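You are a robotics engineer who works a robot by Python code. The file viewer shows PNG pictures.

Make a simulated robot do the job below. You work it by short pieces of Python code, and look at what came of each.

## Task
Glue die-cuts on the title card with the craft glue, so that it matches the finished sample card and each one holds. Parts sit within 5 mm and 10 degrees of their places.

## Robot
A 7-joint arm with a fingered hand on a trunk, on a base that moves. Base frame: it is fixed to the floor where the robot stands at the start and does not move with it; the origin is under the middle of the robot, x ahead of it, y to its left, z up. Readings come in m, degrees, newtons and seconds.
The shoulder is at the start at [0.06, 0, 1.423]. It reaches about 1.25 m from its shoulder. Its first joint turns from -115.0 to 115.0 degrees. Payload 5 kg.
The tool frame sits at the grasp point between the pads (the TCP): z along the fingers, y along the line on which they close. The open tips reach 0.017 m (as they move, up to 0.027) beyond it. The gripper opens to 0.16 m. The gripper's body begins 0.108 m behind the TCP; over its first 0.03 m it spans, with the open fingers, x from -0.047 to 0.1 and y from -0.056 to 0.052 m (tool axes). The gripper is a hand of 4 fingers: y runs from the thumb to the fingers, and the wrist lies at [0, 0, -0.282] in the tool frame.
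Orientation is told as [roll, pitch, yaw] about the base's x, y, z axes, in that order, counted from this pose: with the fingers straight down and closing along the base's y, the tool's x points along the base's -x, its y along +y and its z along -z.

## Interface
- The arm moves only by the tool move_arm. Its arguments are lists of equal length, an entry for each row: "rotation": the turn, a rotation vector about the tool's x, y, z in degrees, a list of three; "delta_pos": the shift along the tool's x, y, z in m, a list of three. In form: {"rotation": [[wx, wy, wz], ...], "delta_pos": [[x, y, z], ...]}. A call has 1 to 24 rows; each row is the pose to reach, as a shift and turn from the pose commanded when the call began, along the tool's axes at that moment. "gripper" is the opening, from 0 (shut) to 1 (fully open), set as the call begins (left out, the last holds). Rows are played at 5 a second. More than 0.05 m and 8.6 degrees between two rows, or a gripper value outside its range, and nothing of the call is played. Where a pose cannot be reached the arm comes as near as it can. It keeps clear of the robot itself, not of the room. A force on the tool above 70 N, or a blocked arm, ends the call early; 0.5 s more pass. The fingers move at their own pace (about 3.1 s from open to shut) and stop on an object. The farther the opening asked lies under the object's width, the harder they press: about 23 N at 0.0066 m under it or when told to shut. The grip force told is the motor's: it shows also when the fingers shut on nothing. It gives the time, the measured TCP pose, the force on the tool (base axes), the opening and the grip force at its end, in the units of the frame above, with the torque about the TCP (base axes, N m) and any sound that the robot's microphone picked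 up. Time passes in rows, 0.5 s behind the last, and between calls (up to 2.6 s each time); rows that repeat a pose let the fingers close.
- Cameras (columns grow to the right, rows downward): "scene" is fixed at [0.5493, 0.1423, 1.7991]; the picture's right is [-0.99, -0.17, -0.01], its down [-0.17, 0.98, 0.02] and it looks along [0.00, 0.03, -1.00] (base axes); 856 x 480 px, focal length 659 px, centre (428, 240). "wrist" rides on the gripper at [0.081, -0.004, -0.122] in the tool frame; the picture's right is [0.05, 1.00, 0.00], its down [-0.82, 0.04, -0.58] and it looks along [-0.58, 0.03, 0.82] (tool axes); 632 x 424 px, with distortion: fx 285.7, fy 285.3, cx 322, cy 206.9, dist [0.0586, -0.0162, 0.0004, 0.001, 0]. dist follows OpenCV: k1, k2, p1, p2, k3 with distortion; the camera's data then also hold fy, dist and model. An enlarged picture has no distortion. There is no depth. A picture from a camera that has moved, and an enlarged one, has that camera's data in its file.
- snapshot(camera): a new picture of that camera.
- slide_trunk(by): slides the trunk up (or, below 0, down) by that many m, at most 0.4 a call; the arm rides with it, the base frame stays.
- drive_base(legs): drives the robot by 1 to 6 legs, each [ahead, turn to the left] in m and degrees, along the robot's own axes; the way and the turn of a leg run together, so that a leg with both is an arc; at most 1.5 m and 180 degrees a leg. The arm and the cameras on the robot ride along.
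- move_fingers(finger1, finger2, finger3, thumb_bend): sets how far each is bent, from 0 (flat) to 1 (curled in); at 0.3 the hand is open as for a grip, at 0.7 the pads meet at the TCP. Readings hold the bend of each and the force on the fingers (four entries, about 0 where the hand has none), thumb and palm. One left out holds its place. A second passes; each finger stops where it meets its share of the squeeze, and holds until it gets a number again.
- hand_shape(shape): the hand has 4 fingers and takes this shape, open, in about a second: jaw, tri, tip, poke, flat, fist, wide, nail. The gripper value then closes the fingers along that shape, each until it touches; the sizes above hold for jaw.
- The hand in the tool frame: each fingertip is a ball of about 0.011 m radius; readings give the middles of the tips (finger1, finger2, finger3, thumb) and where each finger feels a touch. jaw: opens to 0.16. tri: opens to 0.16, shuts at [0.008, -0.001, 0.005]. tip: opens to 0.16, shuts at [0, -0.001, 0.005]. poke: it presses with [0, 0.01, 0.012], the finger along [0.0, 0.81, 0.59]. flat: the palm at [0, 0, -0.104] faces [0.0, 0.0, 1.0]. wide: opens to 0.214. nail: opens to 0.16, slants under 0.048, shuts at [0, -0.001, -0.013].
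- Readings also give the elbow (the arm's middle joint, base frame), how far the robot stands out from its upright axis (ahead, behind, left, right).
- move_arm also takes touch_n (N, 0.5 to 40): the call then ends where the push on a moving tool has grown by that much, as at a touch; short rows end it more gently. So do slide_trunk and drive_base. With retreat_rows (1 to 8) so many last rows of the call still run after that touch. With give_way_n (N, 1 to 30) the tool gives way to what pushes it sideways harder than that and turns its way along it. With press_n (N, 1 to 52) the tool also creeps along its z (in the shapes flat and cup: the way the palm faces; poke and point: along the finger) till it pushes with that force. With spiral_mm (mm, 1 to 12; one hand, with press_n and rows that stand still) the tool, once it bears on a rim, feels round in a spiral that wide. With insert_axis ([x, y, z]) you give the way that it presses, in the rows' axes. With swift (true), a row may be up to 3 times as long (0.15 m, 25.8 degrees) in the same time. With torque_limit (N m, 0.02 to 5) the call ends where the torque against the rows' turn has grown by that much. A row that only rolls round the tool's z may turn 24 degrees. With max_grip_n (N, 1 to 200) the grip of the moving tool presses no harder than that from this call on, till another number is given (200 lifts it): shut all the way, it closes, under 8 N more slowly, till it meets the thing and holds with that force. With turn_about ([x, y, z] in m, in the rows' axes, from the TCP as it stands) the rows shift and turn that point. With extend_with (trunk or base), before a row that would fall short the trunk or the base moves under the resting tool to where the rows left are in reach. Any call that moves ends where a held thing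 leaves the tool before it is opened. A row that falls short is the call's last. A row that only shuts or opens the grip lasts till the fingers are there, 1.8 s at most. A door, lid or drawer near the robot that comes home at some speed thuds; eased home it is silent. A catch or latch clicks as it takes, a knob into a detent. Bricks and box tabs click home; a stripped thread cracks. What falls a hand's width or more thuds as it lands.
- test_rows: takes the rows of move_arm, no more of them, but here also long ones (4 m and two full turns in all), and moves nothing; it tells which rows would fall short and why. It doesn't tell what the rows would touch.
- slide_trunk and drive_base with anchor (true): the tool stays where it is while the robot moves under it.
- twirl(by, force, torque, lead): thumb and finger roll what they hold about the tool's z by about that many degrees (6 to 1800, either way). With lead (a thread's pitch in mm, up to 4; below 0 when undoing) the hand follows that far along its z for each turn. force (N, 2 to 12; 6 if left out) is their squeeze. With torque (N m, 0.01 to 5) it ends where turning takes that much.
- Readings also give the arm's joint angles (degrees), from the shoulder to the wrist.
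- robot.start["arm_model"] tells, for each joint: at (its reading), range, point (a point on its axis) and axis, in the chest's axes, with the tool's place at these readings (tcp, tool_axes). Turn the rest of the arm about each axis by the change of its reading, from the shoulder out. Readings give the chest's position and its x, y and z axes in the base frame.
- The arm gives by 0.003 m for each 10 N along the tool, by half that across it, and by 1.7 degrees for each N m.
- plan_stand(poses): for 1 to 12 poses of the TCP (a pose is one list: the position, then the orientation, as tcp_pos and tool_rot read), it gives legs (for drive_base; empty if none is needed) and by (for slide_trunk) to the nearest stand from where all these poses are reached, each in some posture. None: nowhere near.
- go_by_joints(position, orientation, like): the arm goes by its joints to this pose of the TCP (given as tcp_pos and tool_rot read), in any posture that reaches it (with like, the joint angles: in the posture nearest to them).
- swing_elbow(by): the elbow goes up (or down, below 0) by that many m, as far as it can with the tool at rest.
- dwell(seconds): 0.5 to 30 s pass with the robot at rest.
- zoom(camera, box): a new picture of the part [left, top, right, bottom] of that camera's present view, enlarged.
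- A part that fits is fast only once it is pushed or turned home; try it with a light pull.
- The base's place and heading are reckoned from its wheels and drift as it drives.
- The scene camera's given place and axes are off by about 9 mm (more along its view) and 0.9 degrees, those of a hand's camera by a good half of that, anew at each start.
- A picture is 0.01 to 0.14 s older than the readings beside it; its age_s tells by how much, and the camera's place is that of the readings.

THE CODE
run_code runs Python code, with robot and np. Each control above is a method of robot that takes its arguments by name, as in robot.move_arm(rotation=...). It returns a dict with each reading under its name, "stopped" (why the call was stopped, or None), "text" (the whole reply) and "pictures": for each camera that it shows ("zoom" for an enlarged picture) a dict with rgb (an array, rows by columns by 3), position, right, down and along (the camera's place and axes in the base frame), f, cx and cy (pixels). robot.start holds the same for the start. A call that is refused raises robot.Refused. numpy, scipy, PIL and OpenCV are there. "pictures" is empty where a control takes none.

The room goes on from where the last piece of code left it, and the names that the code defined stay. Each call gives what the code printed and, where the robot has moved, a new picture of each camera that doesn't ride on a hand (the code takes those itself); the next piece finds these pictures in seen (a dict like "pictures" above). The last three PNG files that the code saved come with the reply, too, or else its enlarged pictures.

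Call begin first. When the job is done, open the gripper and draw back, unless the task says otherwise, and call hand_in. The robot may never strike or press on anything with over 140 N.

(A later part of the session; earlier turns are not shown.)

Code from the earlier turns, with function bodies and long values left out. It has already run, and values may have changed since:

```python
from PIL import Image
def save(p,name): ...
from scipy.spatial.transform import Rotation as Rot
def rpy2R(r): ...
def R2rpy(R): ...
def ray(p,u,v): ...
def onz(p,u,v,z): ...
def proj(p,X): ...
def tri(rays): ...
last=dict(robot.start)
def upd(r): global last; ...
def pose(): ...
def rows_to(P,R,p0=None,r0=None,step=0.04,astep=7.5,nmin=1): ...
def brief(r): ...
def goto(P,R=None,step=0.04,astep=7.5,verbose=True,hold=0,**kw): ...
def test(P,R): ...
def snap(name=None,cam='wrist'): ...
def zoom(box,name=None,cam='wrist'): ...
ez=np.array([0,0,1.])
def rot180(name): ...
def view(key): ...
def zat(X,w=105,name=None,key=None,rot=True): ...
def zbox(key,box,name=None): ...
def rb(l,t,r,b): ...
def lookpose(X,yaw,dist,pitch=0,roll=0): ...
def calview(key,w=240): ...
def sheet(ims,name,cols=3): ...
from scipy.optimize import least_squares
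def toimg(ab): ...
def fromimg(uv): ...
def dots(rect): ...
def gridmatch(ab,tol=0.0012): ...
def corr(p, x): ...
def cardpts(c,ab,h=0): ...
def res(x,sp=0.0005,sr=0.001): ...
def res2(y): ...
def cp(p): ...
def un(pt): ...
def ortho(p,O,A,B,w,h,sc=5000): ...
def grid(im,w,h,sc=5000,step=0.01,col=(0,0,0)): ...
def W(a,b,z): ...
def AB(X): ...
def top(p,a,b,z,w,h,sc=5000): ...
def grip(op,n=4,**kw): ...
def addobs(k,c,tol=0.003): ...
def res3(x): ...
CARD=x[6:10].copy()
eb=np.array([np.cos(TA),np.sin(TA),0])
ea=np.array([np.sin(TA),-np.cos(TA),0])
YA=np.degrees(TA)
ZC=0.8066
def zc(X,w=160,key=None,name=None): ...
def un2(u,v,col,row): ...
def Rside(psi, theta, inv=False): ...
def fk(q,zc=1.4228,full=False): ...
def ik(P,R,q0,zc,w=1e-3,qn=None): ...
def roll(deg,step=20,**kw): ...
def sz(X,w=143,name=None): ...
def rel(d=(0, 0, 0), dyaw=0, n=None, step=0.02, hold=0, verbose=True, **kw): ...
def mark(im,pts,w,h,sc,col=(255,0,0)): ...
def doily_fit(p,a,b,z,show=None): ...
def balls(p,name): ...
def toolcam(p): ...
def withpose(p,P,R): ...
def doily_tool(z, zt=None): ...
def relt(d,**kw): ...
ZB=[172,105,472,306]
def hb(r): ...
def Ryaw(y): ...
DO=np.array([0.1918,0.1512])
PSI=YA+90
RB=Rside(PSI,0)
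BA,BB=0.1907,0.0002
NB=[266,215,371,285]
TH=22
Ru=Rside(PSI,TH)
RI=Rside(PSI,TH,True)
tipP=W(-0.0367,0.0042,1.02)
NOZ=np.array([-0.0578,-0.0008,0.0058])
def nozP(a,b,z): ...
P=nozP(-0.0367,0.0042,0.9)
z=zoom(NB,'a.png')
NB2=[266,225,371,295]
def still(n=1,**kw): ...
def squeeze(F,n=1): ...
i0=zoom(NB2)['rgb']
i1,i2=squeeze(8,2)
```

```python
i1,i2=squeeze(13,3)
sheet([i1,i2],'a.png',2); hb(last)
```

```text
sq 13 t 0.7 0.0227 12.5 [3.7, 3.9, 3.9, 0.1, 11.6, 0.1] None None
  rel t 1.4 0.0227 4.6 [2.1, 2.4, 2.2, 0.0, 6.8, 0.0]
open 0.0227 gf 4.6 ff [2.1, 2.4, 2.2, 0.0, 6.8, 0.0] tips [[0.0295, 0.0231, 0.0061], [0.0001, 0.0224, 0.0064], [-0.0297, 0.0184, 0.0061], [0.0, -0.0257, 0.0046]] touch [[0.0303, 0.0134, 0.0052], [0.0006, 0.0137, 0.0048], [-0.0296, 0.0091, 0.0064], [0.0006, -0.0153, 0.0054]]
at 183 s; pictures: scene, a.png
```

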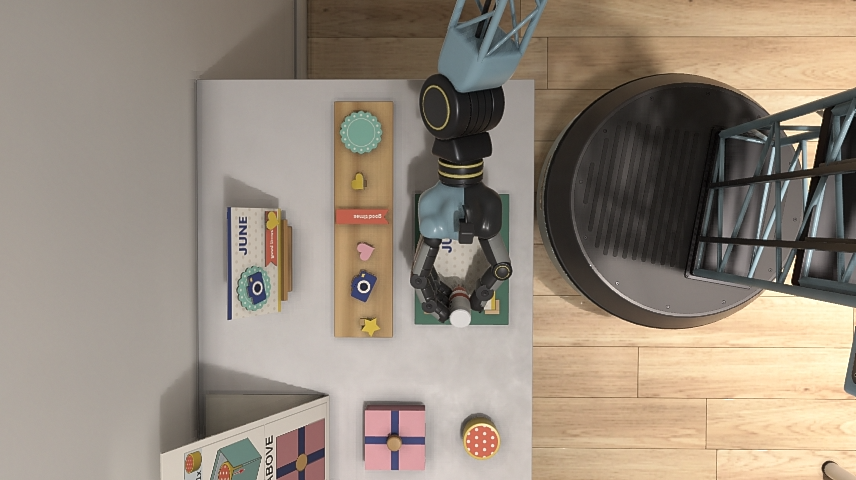

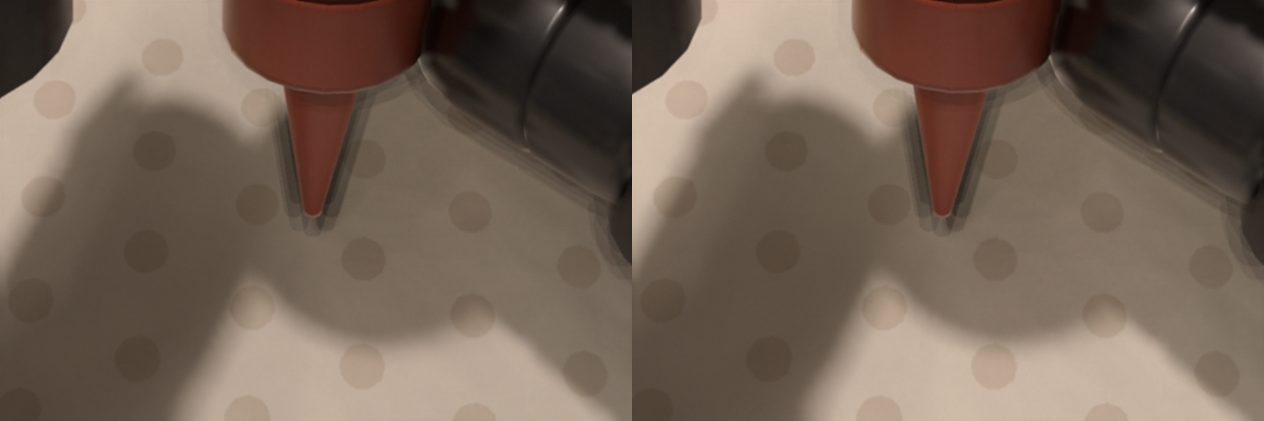

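```python
def squeeze(F,secs,k=1):
    t0=last['t']; r=still(1,max_grip_n=F); ims=[zoom(NB2)['rgb']]
    for i in range(k):
        if secs>0:
            r=upd(robot.dwell(seconds=secs)); ims.append(zoom(NB2)['rgb'])
    print('sq',F,'t',round(r['t']-t0,2),r['opening'],r['finger_force'],r['finger forces'],r['stopped'],[l for l in r['text'].split('\n') if 'sound' in l or 'heard' in l])
    r=still(1,max_grip_n=4); print('  rel t',round(r['t']-t0,2),r['opening'],r['finger_force'],r['finger forces'])
    return ims+[zoom(NB2)['rgb']]
sheet(squeeze(13,1.0,2),'a.png',2); hb(last)
```

```text
sq 13 t 2.6 0.0228 13.1 [4.1, 4.0, 3.8, 0.0, 11.7, 0.1] None []
  rel t 3.3 0.0227 5.4 [2.3, 2.2, 2.0, 0.0, 6.7, 0.0]
open 0.0227 gf 5.4 ff [2.3, 2.2, 2.0, 0.0, 6.7, 0.0] tips [[0.0298, 0.0224, 0.0063], [0.0001, 0.0224, 0.0064], [-0.0297, 0.0184, 0.0061], [0.0005, -0.0262, 0.0049]] touch [[0.0302, 0.014, 0.0054], [0.0003, 0.0129, 0.0052], [-0.0304, 0.0088, 0.0056], [-0.0006, -0.0153, 0.0052]]
at 186 s; pictures: scene, a.png
```

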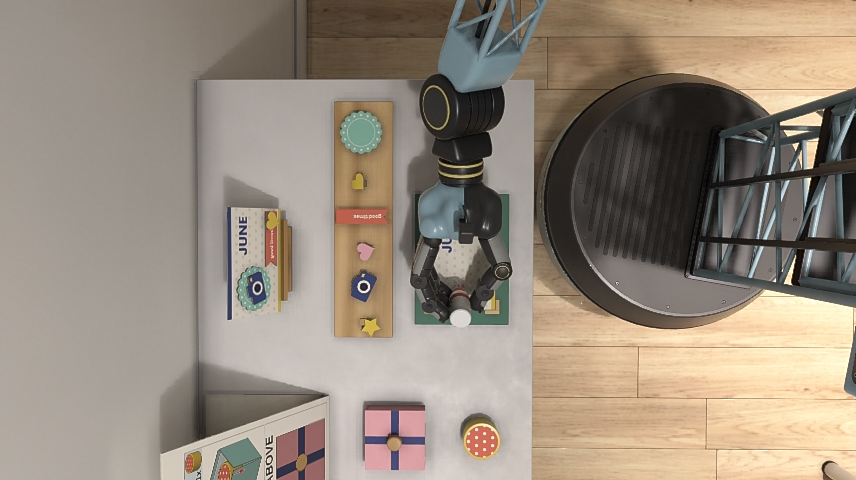

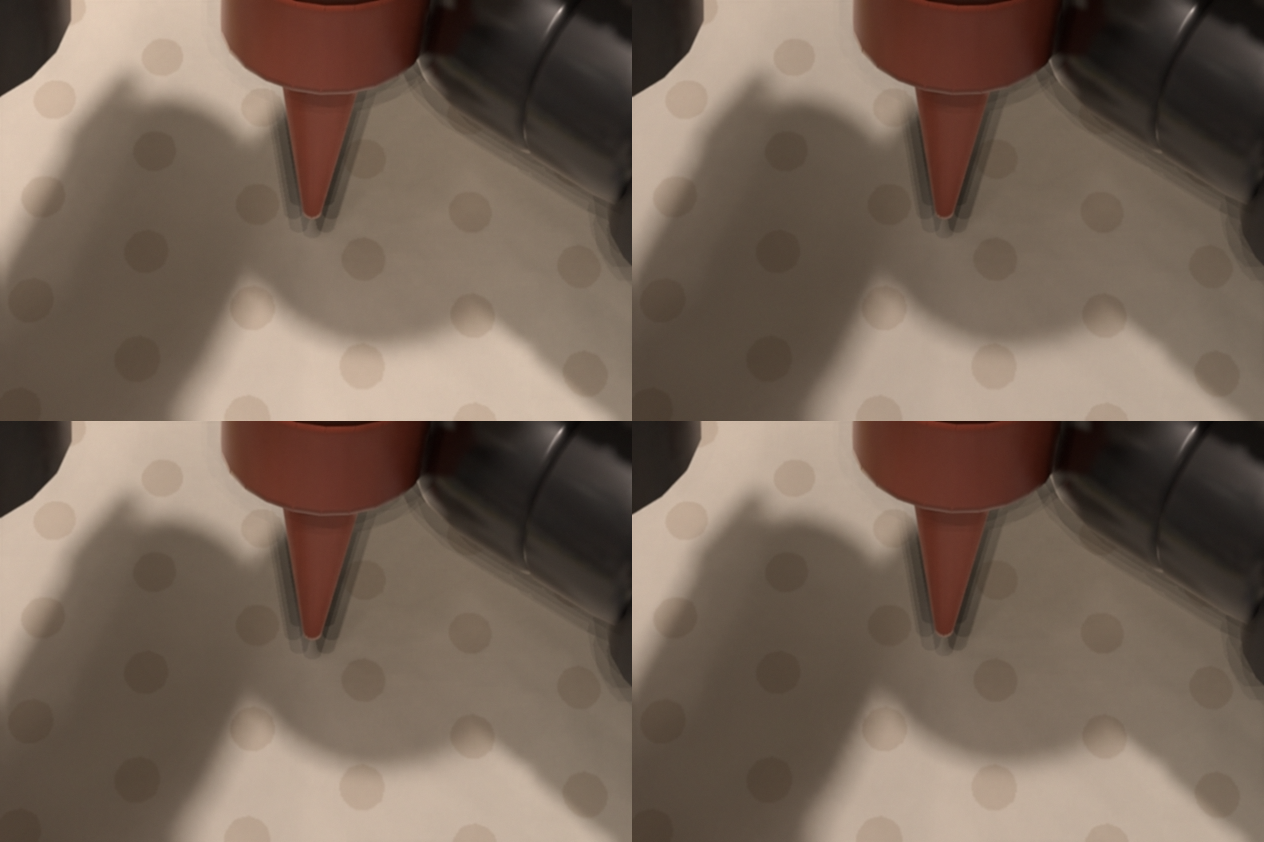

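```python
sheet(squeeze(18,0.6,1),'a.png',3); hb(last)
```

```text
sq 18 t 1.3 0.0227 18.0 [5.9, 5.9, 5.4, 0.0, 16.9, 0.0] None []
  rel t 1.9 0.0221 6.1 [3.1, 3.1, 2.6, 0.0, 8.7, 0.0]
open 0.0221 gf 6.1 ff [3.1, 3.1, 2.6, 0.0, 8.7, 0.0] tips [[0.0298, 0.0224, 0.0063], [-0.0007, 0.022, 0.0067], [-0.0301, 0.0176, 0.0066], [-0.0006, -0.0256, 0.0048]] touch [[0.0296, 0.014, 0.0055], [0.0004, 0.0136, 0.0053], [-0.0295, 0.0094, 0.0063], [0.0001, -0.0165, 0.006]]
at 188 s; pictures: scene, a.png
```

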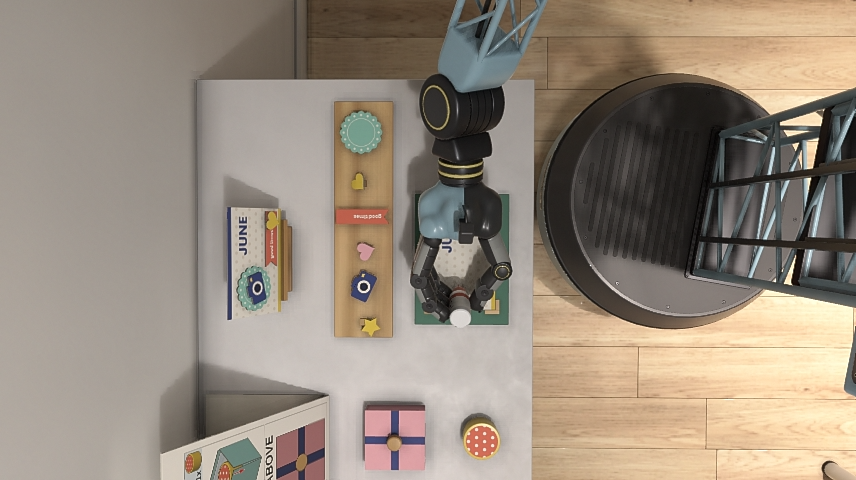

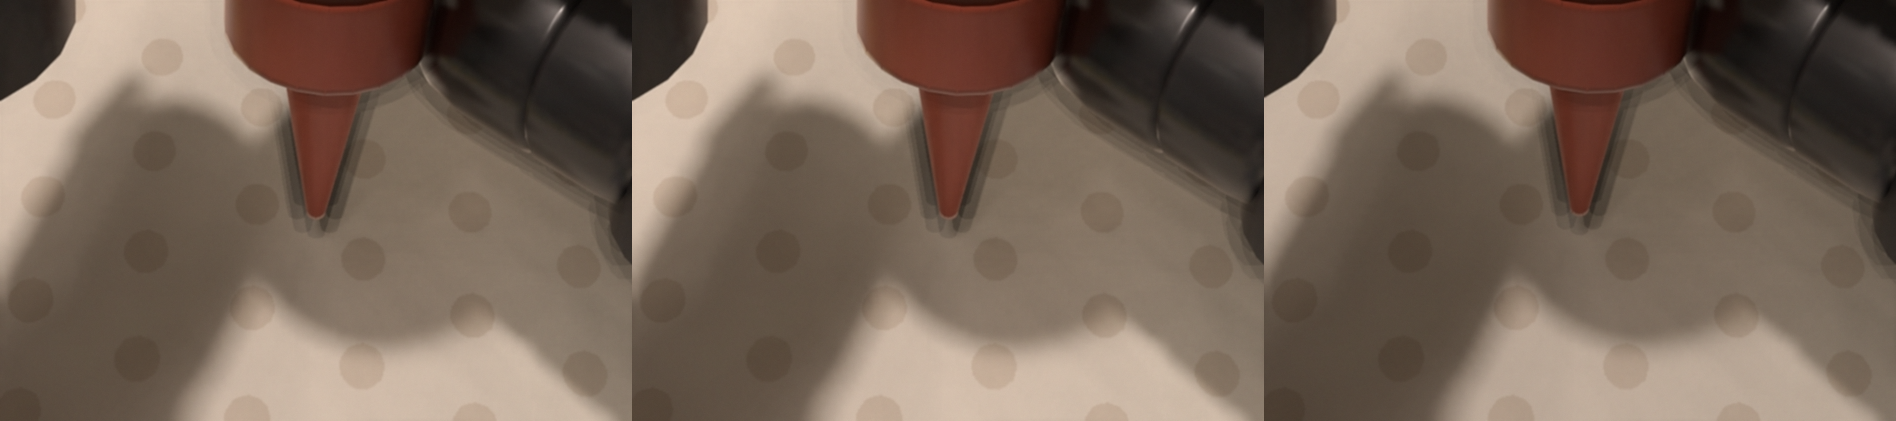

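```python
sheet(squeeze(30,0.7,2),'a.png',2); hb(last)
```

```text
sq 30 t 2.0 0.0221 22.8 [7.0, 6.8, 6.9, 0.0, 20.5, 0.0] None []
  rel t 2.7 0.0219 6.4 [3.2, 3.1, 2.8, 0.0, 9.3, 0.1]
open 0.0219 gf 6.4 ff [3.2, 3.1, 2.8, 0.0, 9.3, 0.1] tips [[0.0298, 0.0224, 0.0063], [-0.0004, 0.022, 0.0065], [-0.0296, 0.0175, 0.0068], [-0.0003, -0.0255, 0.0055]] touch [[0.0302, 0.0133, 0.0048], [0.0, 0.0135, 0.0057], [-0.0298, 0.0084, 0.0068], [0.0003, -0.0154, 0.0061]]
at 191 s; pictures: scene, a.png
```

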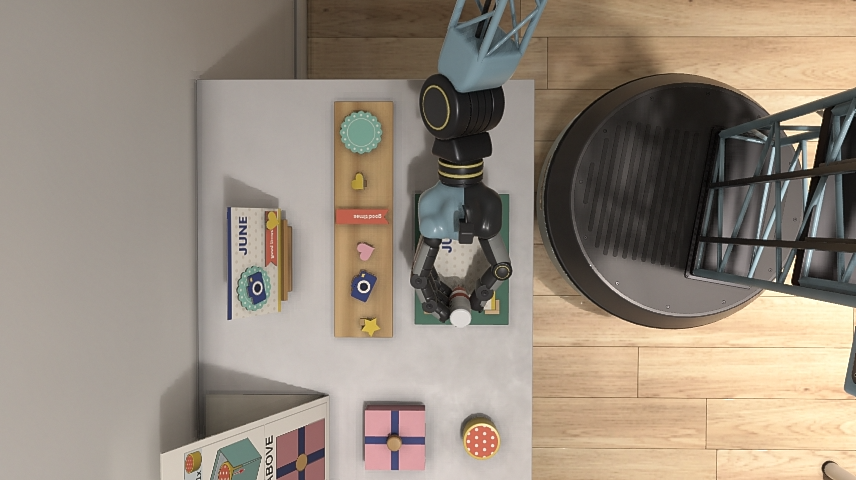

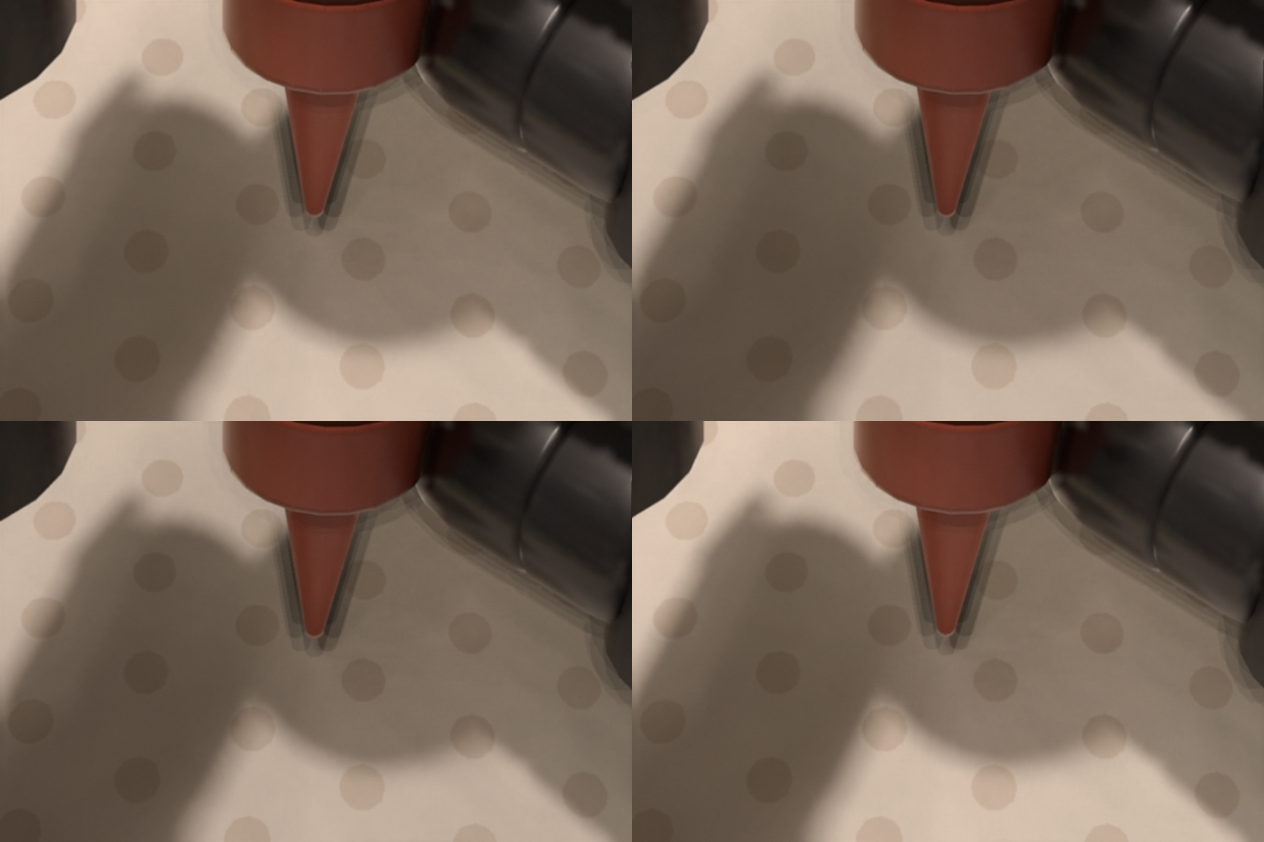

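```python
zA=cp(zoom(NB2))
rel(-0.012*ea+0.003*ez,n=2,hold=1)
zB=cp(zoom(NB2,'b.png'))
sheet([grid(top(q,-0.0367,0.0042,ZC,0.06,0.06,10000),.06,.06,10000) for q in (zA,zB)],'a.png',2)
```

```text
t 192.0 pos [0.4989, 0.2637, 0.8692] rot [-0.1, 68.0, -80.2] F [-0.1, 0.3, -0.8] open 0.0236 gf 4.0 stopped None
at 192 s; pictures: scene, b.png, a.png
```

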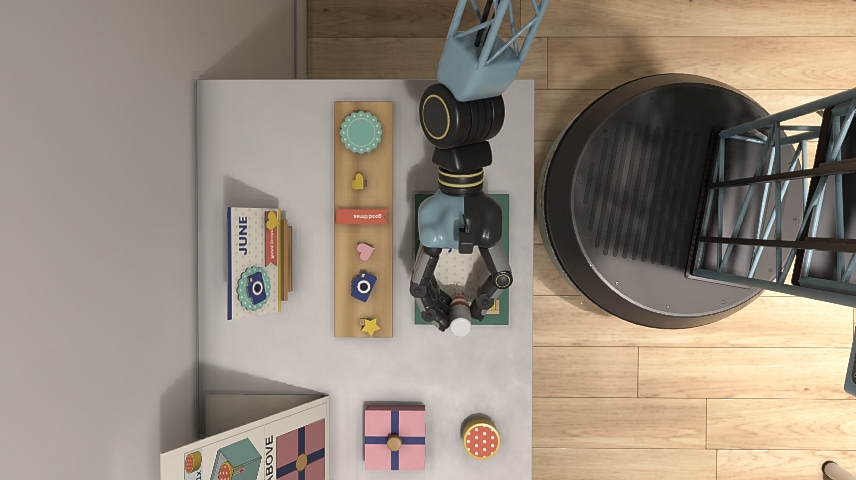

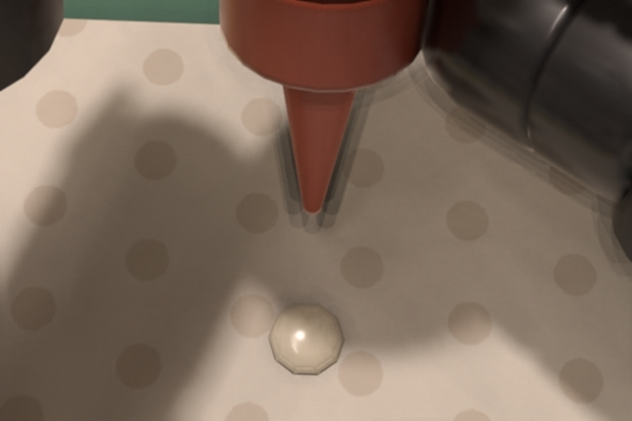

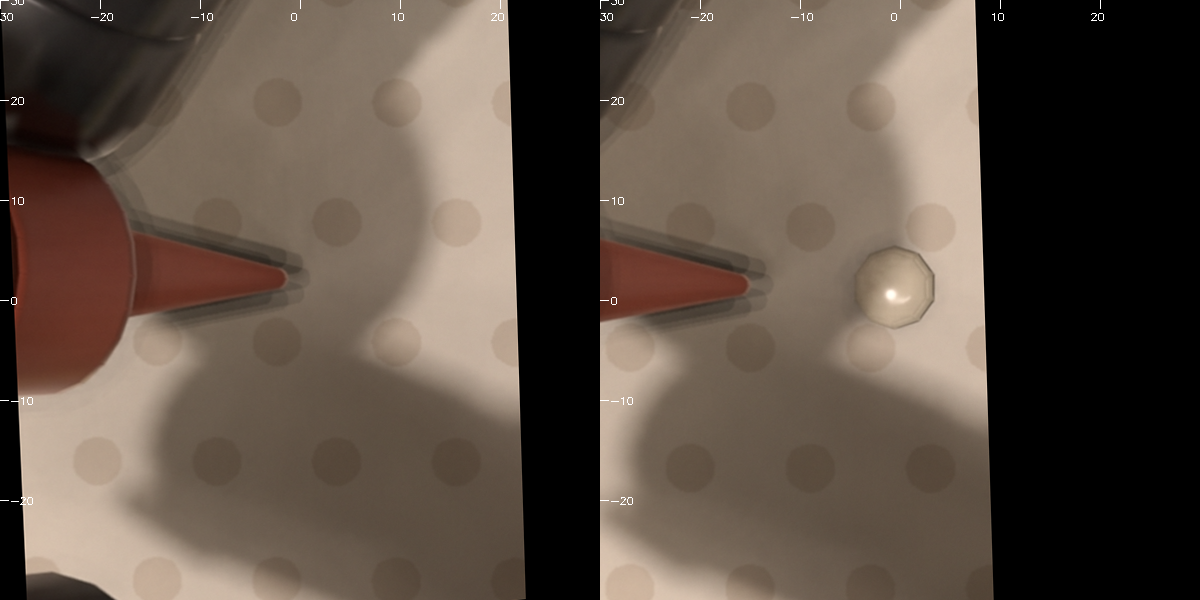

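```python
def dab(a,b,F,secs,zs=ZC,h=0.0045):
    goto(nozP(a,b,zs+h),RI,step=0.01,verbose=False)
    t0=last['t']; r=still(1,max_grip_n=F)
    if secs>0: r=upd(robot.dwell(seconds=secs))
    f=r['finger forces']; t1=r['t']
    r=still(1,max_grip_n=4)
    print('dab',AB(pose()[0]+pose()[1]@NOZ).round(4),F,round(t1-t0,2),f,'t',r['t'])
a0,b0=-0.0367,0.0042
dab(a0+0.0,b0+0.015,23,0)
dab(a0+0.015,b0,18,0.6)
dab(a0,b0-0.015,13,1.3)
dab(a0-0.015,b0,23,0.6)
goto(nozP(a0-0.03,b0,ZC+0.02),RI,step=0.015,hold=1)
zB=zc(W(a0,b0,ZC),150,None,'b.png')
sheet([grid(top(zB,a0,b0,ZC,0.07,0.07,10000),.07,.07,10000)],'a.png',1)
```

```text
dab [-0.0373  0.0185  0.8106] 23 0.7 [6.5, 7.5, 6.8, 0.0, 20.9, 0.1] t 194.3
dab [-0.0199  0.0059  0.8104] 18 1.3 [5.7, 6.0, 5.2, 0.0, 17.0, 0.0] t 197.2
dab [-0.0366 -0.0112  0.8114] 13 1.9 [4.3, 4.5, 3.8, 0.0, 12.6, 0.1] t 200.9
dab [-0.0531  0.0052  0.8117] 23 1.1 [6.7, 7.4, 6.5, 0.1, 20.7, 0.1] t 203.8
t 204.6 pos [0.4937, 0.28, 0.8813] rot [-0.2, 67.9, -80.2] F [-0.8, 0.0, -0.7] open 0.0222 gf 3.8 stopped None
at 205 s; pictures: scene, b.png, a.png
```

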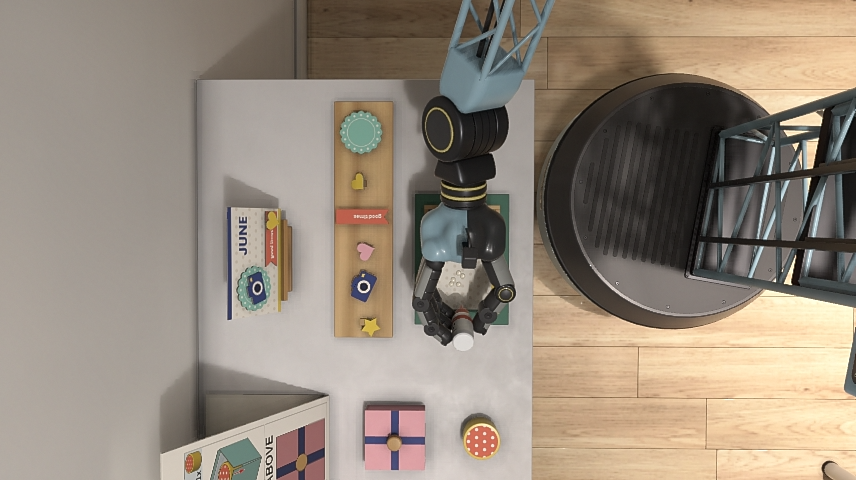

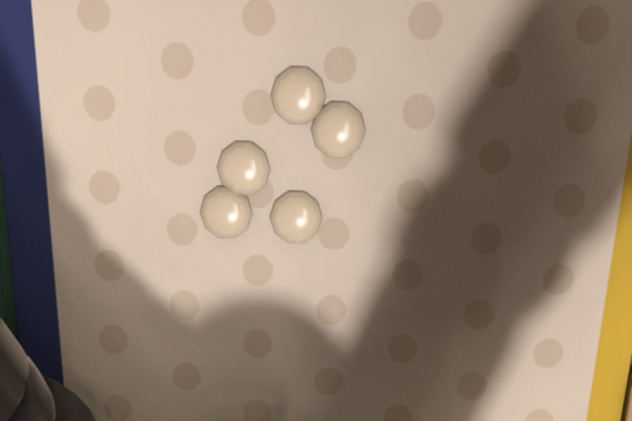

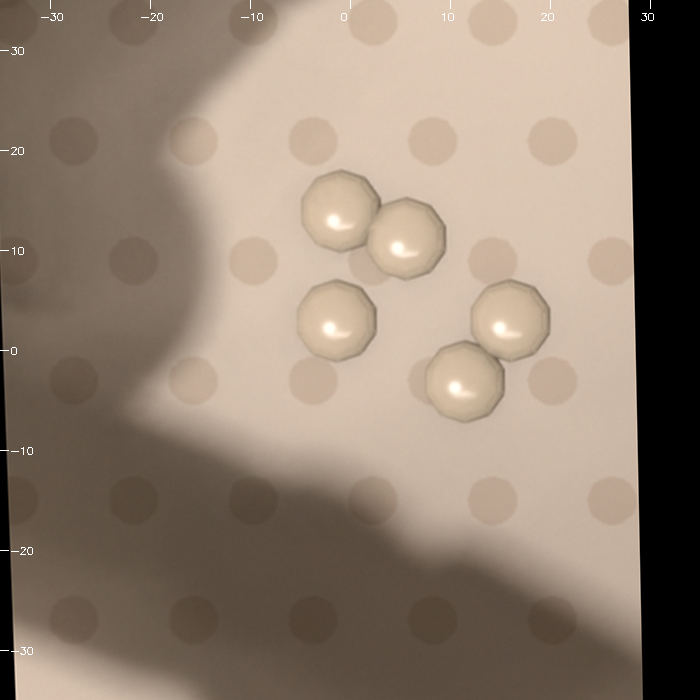

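```python
def tipAB(): return AB(pose()[0]+pose()[1]@NOZ).round(4)
def dab2(a,b,zs=ZC,h=0.002,F=None):
    goto(nozP(a,b,zs+0.011),RI,step=0.02,verbose=False)
    r=goto(nozP(a,b,zs+h),RI,step=0.005,verbose=False,touch_n=1.5)
    if F: still(1,max_grip_n=F); still(1,max_grip_n=4)
    print('dab',tipAB(),r['wrist_force'],r['finger forces'],r['stopped'],last['t'])
    im=zoom(NB2)['rgb']
    rel((0,0,0.011),n=1,verbose=False)
    return im
i1=dab2(a0-0.014,b0-0.001)
i2=zoom(NB2)['rgb']
sheet([i1,i2],'a.png',2)
```

```text
dab [-0.05    0.0038  0.8087] [-0.5, 0.1, -0.1] [1.5, 2.1, 1.5, 0.0, 5.0, 0.1] None 206.3
at 207 s; pictures: scene, a.png
```

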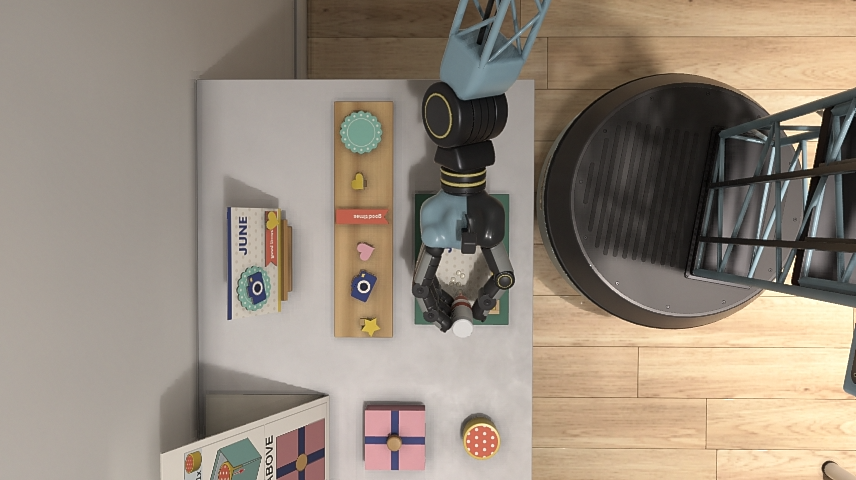

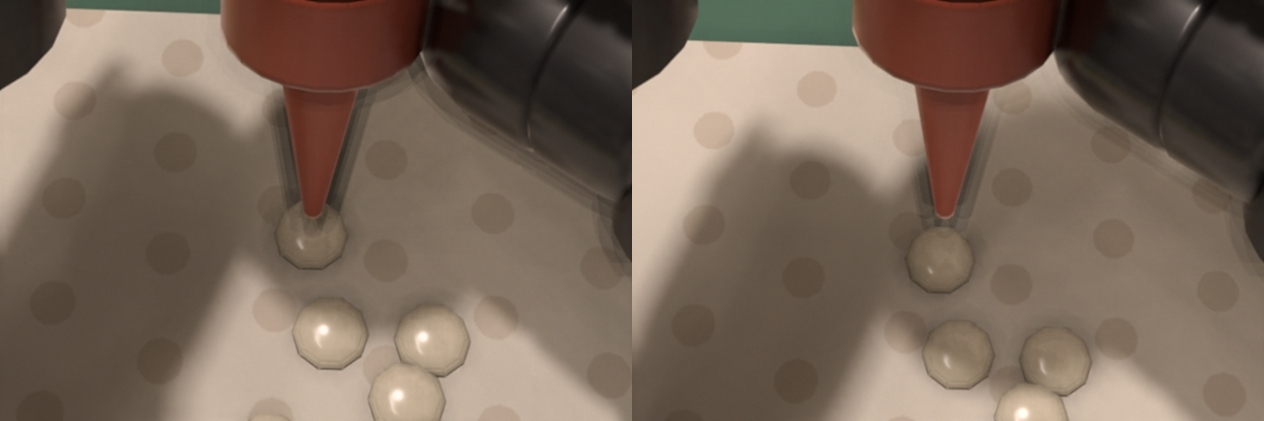

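```python
dab2(a0-0.002,b0-0.014)
P=nozP(a0,b0,0.9); P[2]=0.96
goto(P,RI,step=0.045,verbose=False)
zG=zc(W(a0,b0,ZC),120,None)
sheet([grid(top(zG,a0,b0,ZC,0.07,0.07,8000),.07,.07,8000)],'a.png',1)
def bottle_back():
    roll(180,step=20)
    goto(W(BA+0.006,BB,0.955),RB,step=0.045,verbose=False)
    goto(W(BA+0.006,BB,0.853),RB,step=0.035,verbose=False)
    r=goto(W(BA+0.006,BB,0.8435),RB,step=0.0035,touch_n=1.5); hb(r)
    r=grip(0.07,1); hb(r)
    im=sz(W(0.2,0,0.85),143)['rgb']
    r=rel(0.075*ea+0.006*ez,n=3)
    return im
im=bottle_back(); Image.fromarray(im).save('b.png')
```

```text
dab [-0.0398 -0.0103  0.8066] [0.4, 0.3, 0.9] [1.4, 2.2, 1.6, 0.0, 4.9, 0.0] None 208.7
t 212.5 pos [0.5006, 0.2495, 0.9599] rot [-0.4, -68.1, 100.6] F [0.7, -0.7, -1.0] open 0.0218 gf 4.3 stopped None
[18.2, 74.1, 17.6, 113.8, 67.5, 49.7, 90.0]
t 216.7 pos [0.5378, 0.0053, 0.846] rot [15.1, -89.9, 84.6] F [0.5, -0.1, -0.3] open 0.0218 gf 4.1 stopped stopped in row 4: the force on the tool changed by as much as was asked; the commanded pose now lies on the row's line, as far along as the tool got
open 0.0218 gf 4.1 ff [1.4, 1.9, 1.3, 0.0, 4.7, 0.1] tips [[0.0304, 0.0231, 0.006], [0.0008, 0.0216, 0.0056], [-0.0301, 0.0182, 0.0061], [-0.0007, -0.0263, 0.0048]] touch [[0.0301, 0.0123, 0.0068], [-0.0003, 0.0128, 0.0058], [-0.0299, 0.009, 0.0061], [-0.0002, -0.0156, 0.0064]]
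open 0.0686 gf 0.2 ff [0.0, 0.1, 0.0, 0.0, 0.1, 0.1] tips [[0.0308, 0.0448, 0.0071], [-0.0003, 0.0451, 0.0071], [-0.0304, 0.0451, 0.007], [0.0001, -0.0468, 0.0042]] touch None
t 219.7 pos [0.5505, -0.0694, 0.8526] rot [17.8, -89.7, 81.8] F [0.7, 0.7, -0.6] open 0.0687 gf 0.1 stopped None
at 220 s; pictures: scene, a.png, b.png
```

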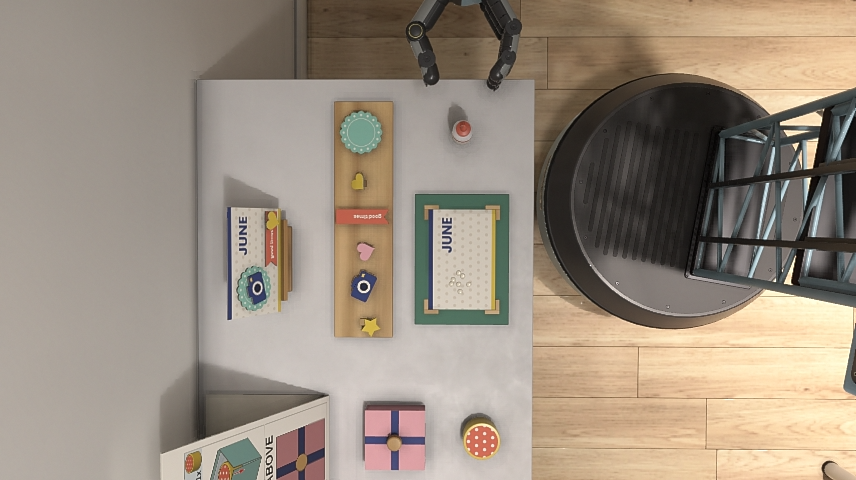

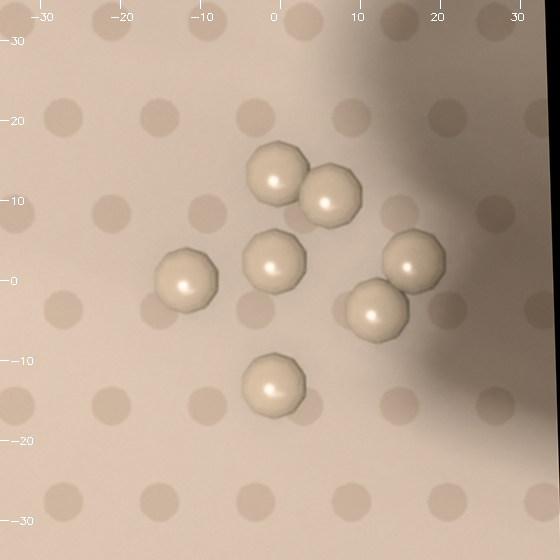

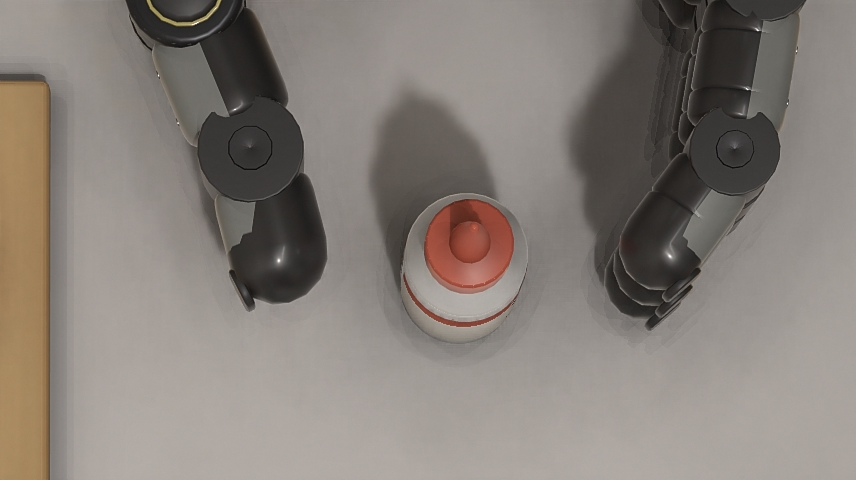

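```python
def to_vertical(shape,op):
    goto(W(0.28,0.0,1.0),Rside(PSI,30),step=0.045,astep=8.3,verbose=False)
    roll(-180,step=22.5)
    goto(W(0.21,0.11,0.99),[0,0,YA-90],step=0.045,astep=8.3,verbose=False)
    upd(robot.hand_shape(shape=shape))
to_vertical('tip',0.074)
YD=YA-90+11.25+0.5
goto(W(DO[0],DO[1],0.85),[0,0,YD],step=0.025,gripper=0.074/0.16,hold=2)
d=doily_tool(zoom([172,80,472,281])); print(d,last['opening'])
relt((d[0][0],d[0][1]+0.0006,d[0][2]-0.013),n=2,hold=1)
d=doily_tool(zoom(ZB)); print(d)
relt((d[0][0],d[0][1]+0.0006,d[0][2]-0.0076),n=1,hold=1)
d=doily_tool(zoom(ZB,'a.png')); print(d,last['finger forces'])
if d[0][2]<0.0088 and abs(d[0][0])<0.002:
    r=grip(0,1,max_grip_n=3); hb(r)
    r=rel((0,0,0.012),n=2); hb(r)
    d=doily_tool(zoom(ZB,'a.png')); print(d)
```

```text
t 223.1 pos [0.5528, -0.0778, 0.9986] rot [0.7, 60.3, -79.1] F [0.0, 0.2, -0.2] open 0.0692 gf 0.0 stopped None
[75.0, 91.2, 59.9, 101.3, -27.6, 61.0, -19.5]
t 228.1 pos [0.6862, 0.0376, 0.8506] rot [0.3, 0.2, -68.0] F [-0.4, -0.3, -0.3] open 0.0772 gf 0.0 stopped None
(array([-0.0016,  0.0005,  0.0304]), np.float64(11.04), np.float64(0.02625), 16) 0.0772
t 229.2 pos [0.6867, 0.0367, 0.8317] rot [0.3, 0.2, -68.0] F [-0.5, -0.1, 0.5] open 0.0744 gf 0.0 stopped None
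(array([-0.0001, -0.0004,  0.0132]), np.float64(11.05), np.float64(0.02624), 16)
t 229.8 pos [0.6872, 0.0345, 0.8276] rot [0.3, 0.2, -68.0] F [0.4, -0.2, 0.1] open 0.0744 gf 0.1 stopped None
(array([ 0.0003, -0.0004,  0.0078]), np.float64(11.05), np.float64(0.02624), 16) [0.0, 0.1, 0.0, 0.0, 0.0, 0.0]
open 0.0585 gf 2.9 ff [0.1, 2.5, 0.1, 0.0, 2.5, 0.0] tips [[0.0304, 0.1174, -0.0091], [0.0002, 0.0396, 0.0063], [-0.0301, 0.1158, -0.0067], [0.0, -0.0421, 0.0039]] touch [None, [-0.0007, 0.0296, 0.0082], None, [-0.0003, -0.0318, 0.0074]]
t 232.1 pos [0.6881, 0.0361, 0.8398] rot [0.4, 0.1, -68.1] F [0.1, 0.1, -0.2] open 0.0585 gf 3.1 stopped None
open 0.0585 gf 3.1 ff [0.0, 2.6, 0.0, 0.1, 2.4, 0.0] tips [[0.0303, 0.1108, -0.0046], [0.0002, 0.0396, 0.0063], [-0.0299, 0.1106, -0.0034], [0.0, -0.0421, 0.0039]] touch [None, [-0.0001, 0.0298, 0.0082], None, [0.0004, -0.0316, 0.0077]]
(array([ 0.0004, -0.001 ,  0.0082]), np.float64(11.11), np.float64(0.02624), 16)
at 232 s; pictures: scene, a.png
```

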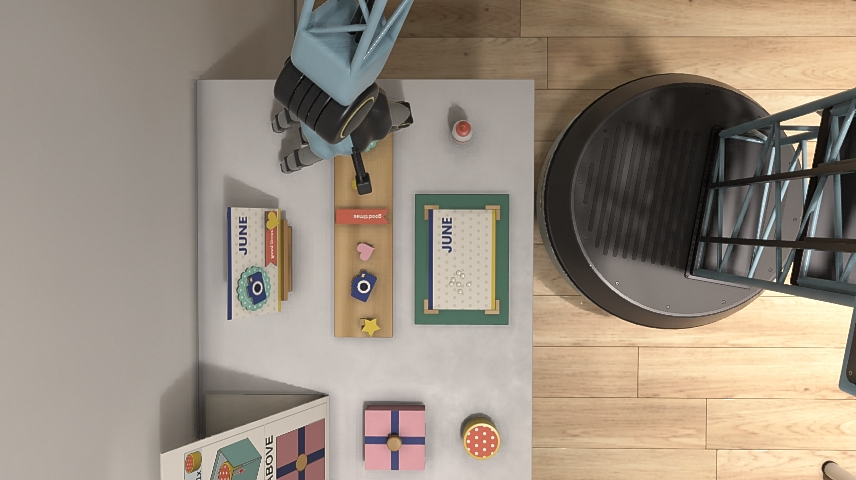

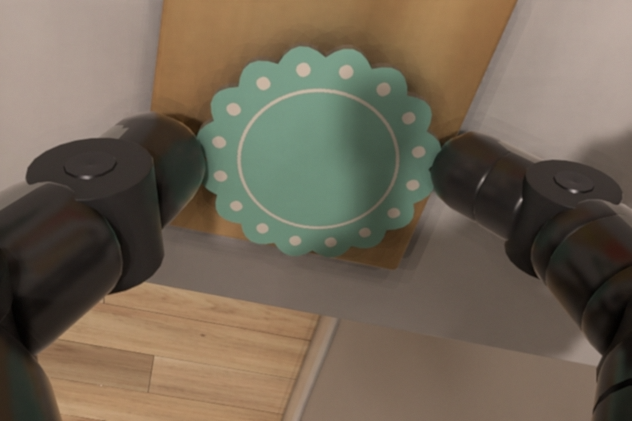

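```python
GS=np.array([1.0043,1.0013])
def localize(z,verbose=True):
    # tool pose from the card's dots in a wrist picture
    P,R=pose(); q=withpose(z,P,R)
    rc=ortho(q,W(0,0,ZC),ea,eb,0.17,0.12,5000); Dd=dots(rc)
    if len(Dd)<4: print('few dots',len(Dd)); return P,R
    ab0=fromimg(Dd); ab=np.array([gridmatch(t) for t in ab0])*GS; off=np.median(ab0-ab,0)
    ab=np.array([gridmatch(t-off) for t in ab0])*GS; m=np.linalg.norm(ab0-off-ab,axis=1)<0.0012
    uv=proj(q,cardpts(CARD,ab0[m])); X=cardpts(CARD,ab[m])
    def f(x):
        qq=withpose(z,P+x[:3],Rot.from_rotvec(x[3:]).as_matrix()@R)
        return np.r_[(proj(qq,X)-uv).ravel()/0.5,x[:3]/0.001,x[3:]/0.004]
    s=least_squares(f,np.zeros(6),x_scale=0.001,loss='soft_l1').x
    if verbose: print('loc n',m.sum(),'d',(s[:3]*1000).round(1),np.degrees(s[3:]).round(2))
    return P+s[:3],Rot.from_rotvec(s[3:]).as_matrix()@R
def yaw_of(R): return R2rpy(R)[2]
LB=[132,40,512,295]
off=d[0]; dang=d[1]
YP=YA-dang
goto(W(DO[0],DO[1],0.875),None,step=0.03,verbose=False)
tg=W(-0.03685,0.0042,0)
Pt=tg-Ryaw(YP)@off; Pt[2]=0.875
goto(Pt,[0,0,YP],step=0.03,astep=7,verbose=False)
Pt[2]=0.833
goto(Pt,[0,0,YP],step=0.02,hold=1)
z=zoom(LB,'a.png'); rot180('a.png'); P,R=localize(z); d=doily_tool(zoom(ZB)); print(d,AB(P+R@d[0]),yaw_of(R)-YA+d[1],R2rpy(R))
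```

```text
t 236.5 pos [0.4996, 0.2354, 0.833] rot [0.1, 0.1, -1.0] F [-0.8, 0.0, 0.3] open 0.0582 gf 3.2 stopped None
loc n 20 d [ 0.8 -0.1 -0. ] [ 0.06 -0.19 -0.09]
(array([ 0.0004, -0.001 ,  0.0083]), np.float64(11.12), np.float64(0.02624), 16) [-0.03670434  0.00264462  0.82464881] -0.07712555410619082 [ 0.16702943 -0.08389913 -1.09314172]
at 237 s; pictures: scene, a.png
```

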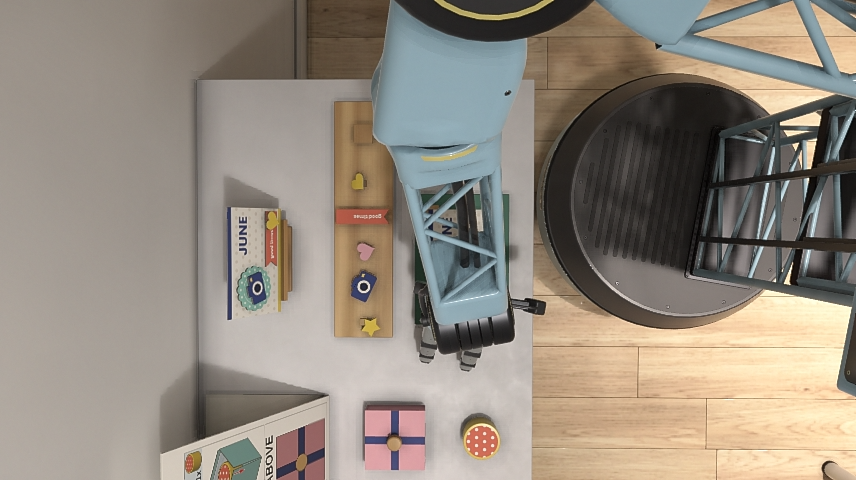

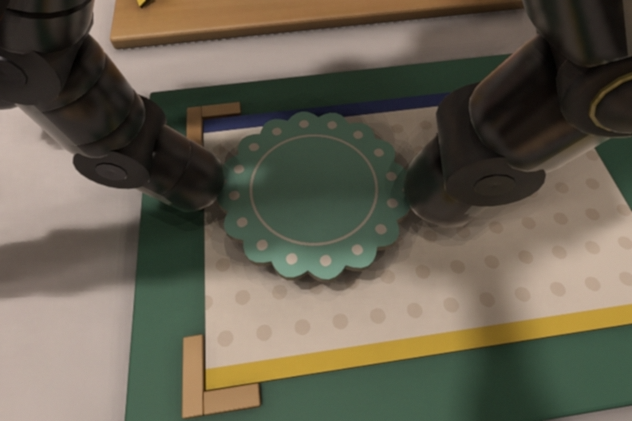

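```python
e=tg-(P+R@d[0]); e[2]=0.8252-P[2]
r=rel(e,n=3,touch_n=1.5); hb(r)
z=zoom(LB); P,R=localize(z); print(AB(P+R@d[0]))
e=tg-(P+R@d[0]); e[2]=0
if np.linalg.norm(e)>0.0015:
    rel(e,n=1); z=zoom(LB); P,R=localize(z); print(AB(P+R@d[0]))
r=grip(0.07,1); hb(r)
r=rel((0,0,0.03),n=2)
z=zoom([150,20,490,248],'a.png'); rot180('a.png'); P,R=localize(z); q=withpose(z,P,R)
print(doily_fit(q,-0.0367,0.0042,ZC+0.003,'b.png'))
```

```text
t 238.0 pos [0.5021, 0.2357, 0.8256] rot [0.0, 0.1, -1.0] F [0.1, 1.0, 2.2] open 0.0582 gf 3.1 stopped stopped in row 3: the force on the tool changed by as much as was asked; the commanded pose now lies on the row's line, as far along as the tool got
open 0.0582 gf 3.1 ff [0.0, 2.8, 0.0, 0.0, 3.4, 0.0] tips [[0.0303, 0.1108, -0.0046], [0.0002, 0.0396, 0.0063], [-0.0299, 0.1106, -0.0034], [0.0, -0.0421, 0.0039]] touch [None, [0.0, 0.0313, 0.01], None, [0.0008, -0.0374, 0.0112]]
loc n 20 d [-0.1  0.5 -0.4] [ 0.1  -0.18 -0.12]
[-0.03728982  0.00437791  0.81694316]
open 0.0707 gf 0.0 ff [0.0, 0.0, 0.0, 0.1, 0.4, 0.1] tips [[0.03, 0.1143, -0.0059], [0.0003, 0.0454, 0.006], [-0.0295, 0.1148, -0.0065], [0.0007, -0.0489, 0.0048]] touch [None, None, None, [0.001, -0.0558, 0.0181]]
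t 240.4 pos [0.5008, 0.2349, 0.8526] rot [0.2, 0.0, -1.0] F [0.9, -0.7, -0.3] open 0.0703 gf 0.1 stopped None
loc n 25 d [0.5 1.6 2.9] [ 0.11 -0.16 -0.07]
(array([-0.03708792,  0.00436259]), np.float64(-0.09498732861388673), np.float64(0.026230618453513783), 16)
at 240 s; pictures: scene, a.png, b.png
```

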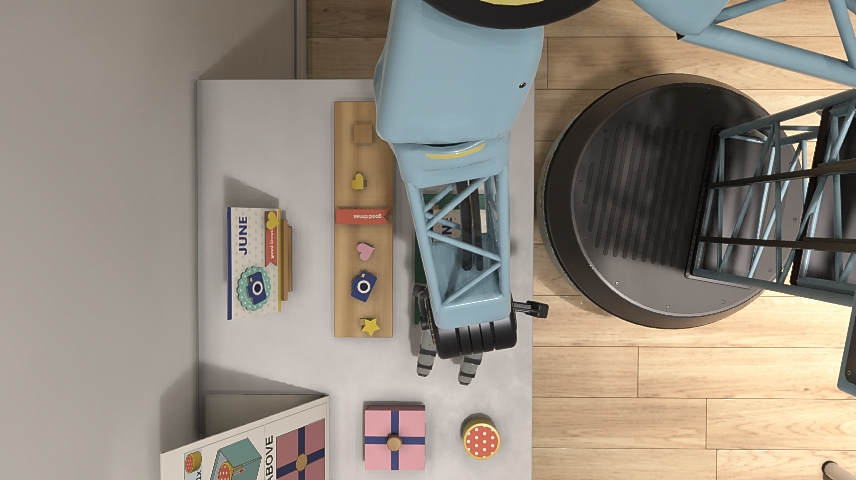

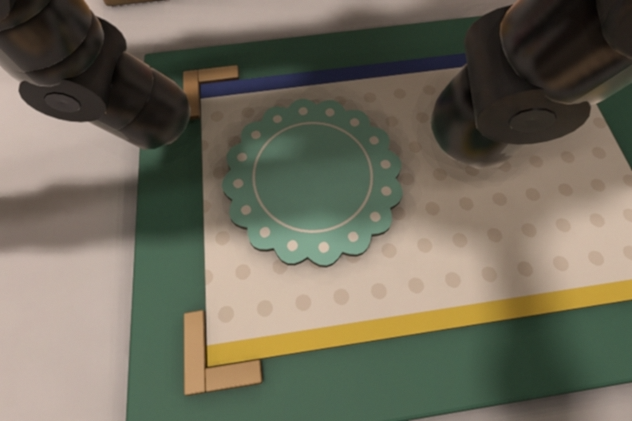

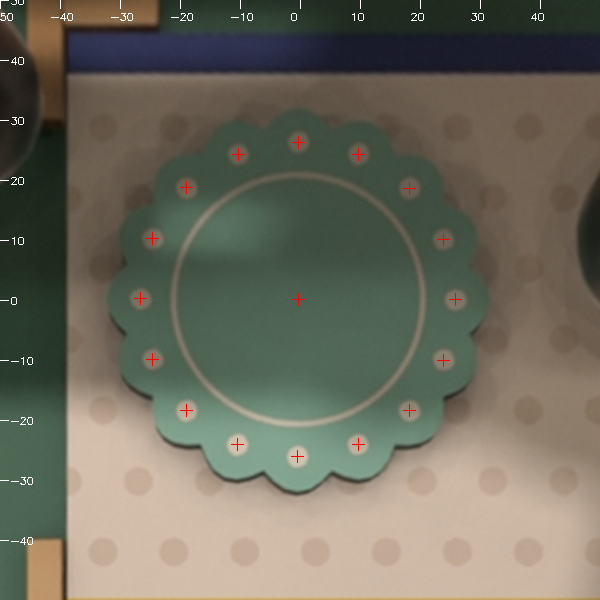

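```python
def press(a,b,ztop,yaw,op=0.006,F=8,secs=10):
    goto(W(a,b,ztop+0.0195+0.008),[0,0,yaw],step=0.02,gripper=op/0.16,hold=3,verbose=False)
    print('open',last['opening'],last['fingertips'])
    r=rel((0,0,-0.012),n=4,touch_n=2); 
    r=upd(robot.move_arm(rotation=[[0,0,0]]*8,delta_pos=[[0,0,0]]*8,press_n=F)); brief(r); hb(r)
    r=upd(robot.dwell(seconds=secs)); print(r['mean force']); hb(r)
    im=zoom(LB)['rgb'][::-1,::-1]
    rel((0,0,0.035),n=4)
    return im
grip(0.01,1)
im=press(-0.037,0.0043,ZC+0.003,YP,op=0.01)
z=zoom([150,20,490,248]); P,R=localize(z); q=withpose(z,P,R)
sheet([im,z['rgb'][::-1,::-1]],'a.png',2)
print(doily_fit(q,-0.0367,0.0042,ZC+0.003))
```

```text
open 0.0102 [[0.0304, 0.125, -0.0153], [0.0006, 0.0151, 0.006], [-0.0308, 0.124, -0.0145], [0.0003, -0.0164, 0.0043]]
t 245.3 pos [0.5023, 0.2364, 0.8283] rot [0.1, 0.0, -1.0] F [0.0, -0.1, 0.9] open 0.0102 gf 0.1 stopped stopped in row 4: the force on the tool changed by as much as was asked; the commanded pose now lies on the row's line, as far along as the tool got
t 247.1 pos [0.5024, 0.2368, 0.8278] rot [0.1, -0.1, -1.1] F [-0.5, -0.4, 7.7] open 0.0106 gf 0.1 stopped None
open 0.0106 gf 0.1 ff [0.0, 1.0, 0.0, 0.0, 6.9, 0.0] tips [[0.0304, 0.125, -0.0153], [-0.0003, 0.0156, 0.0058], [-0.0308, 0.124, -0.0145], [-0.0003, -0.0177, 0.0037]] touch [None, [0.0011, 0.0138, 0.0194], None, [0.0012, -0.0194, 0.0181]]
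[0.09, 0.11, 8.7]
open 0.0096 gf 0.1 ff [0.0, 0.1, 0.1, 0.0, 8.6, 0.0] tips [[0.0304, 0.125, -0.0153], [-0.0006, 0.0166, 0.0062], [-0.0308, 0.124, -0.0145], [-0.0003, -0.0177, 0.0037]] touch [None, None, None, [0.0008, -0.0201, 0.0189]]
t 258.3 pos [0.5025, 0.2365, 0.8601] rot [0.1, -0.1, -1.1] F [0.2, 0.1, -0.5] open 0.0102 gf 0.1 stopped None
loc n 28 d [0.8 0.5 0.6] [ 0.07 -0.02 -0.  ]
(array([-0.03705363,  0.00434551]), np.float64(-0.08661955422330739), np.float64(0.02621063502010578), 11)
at 258 s; pictures: scene, a.png
```

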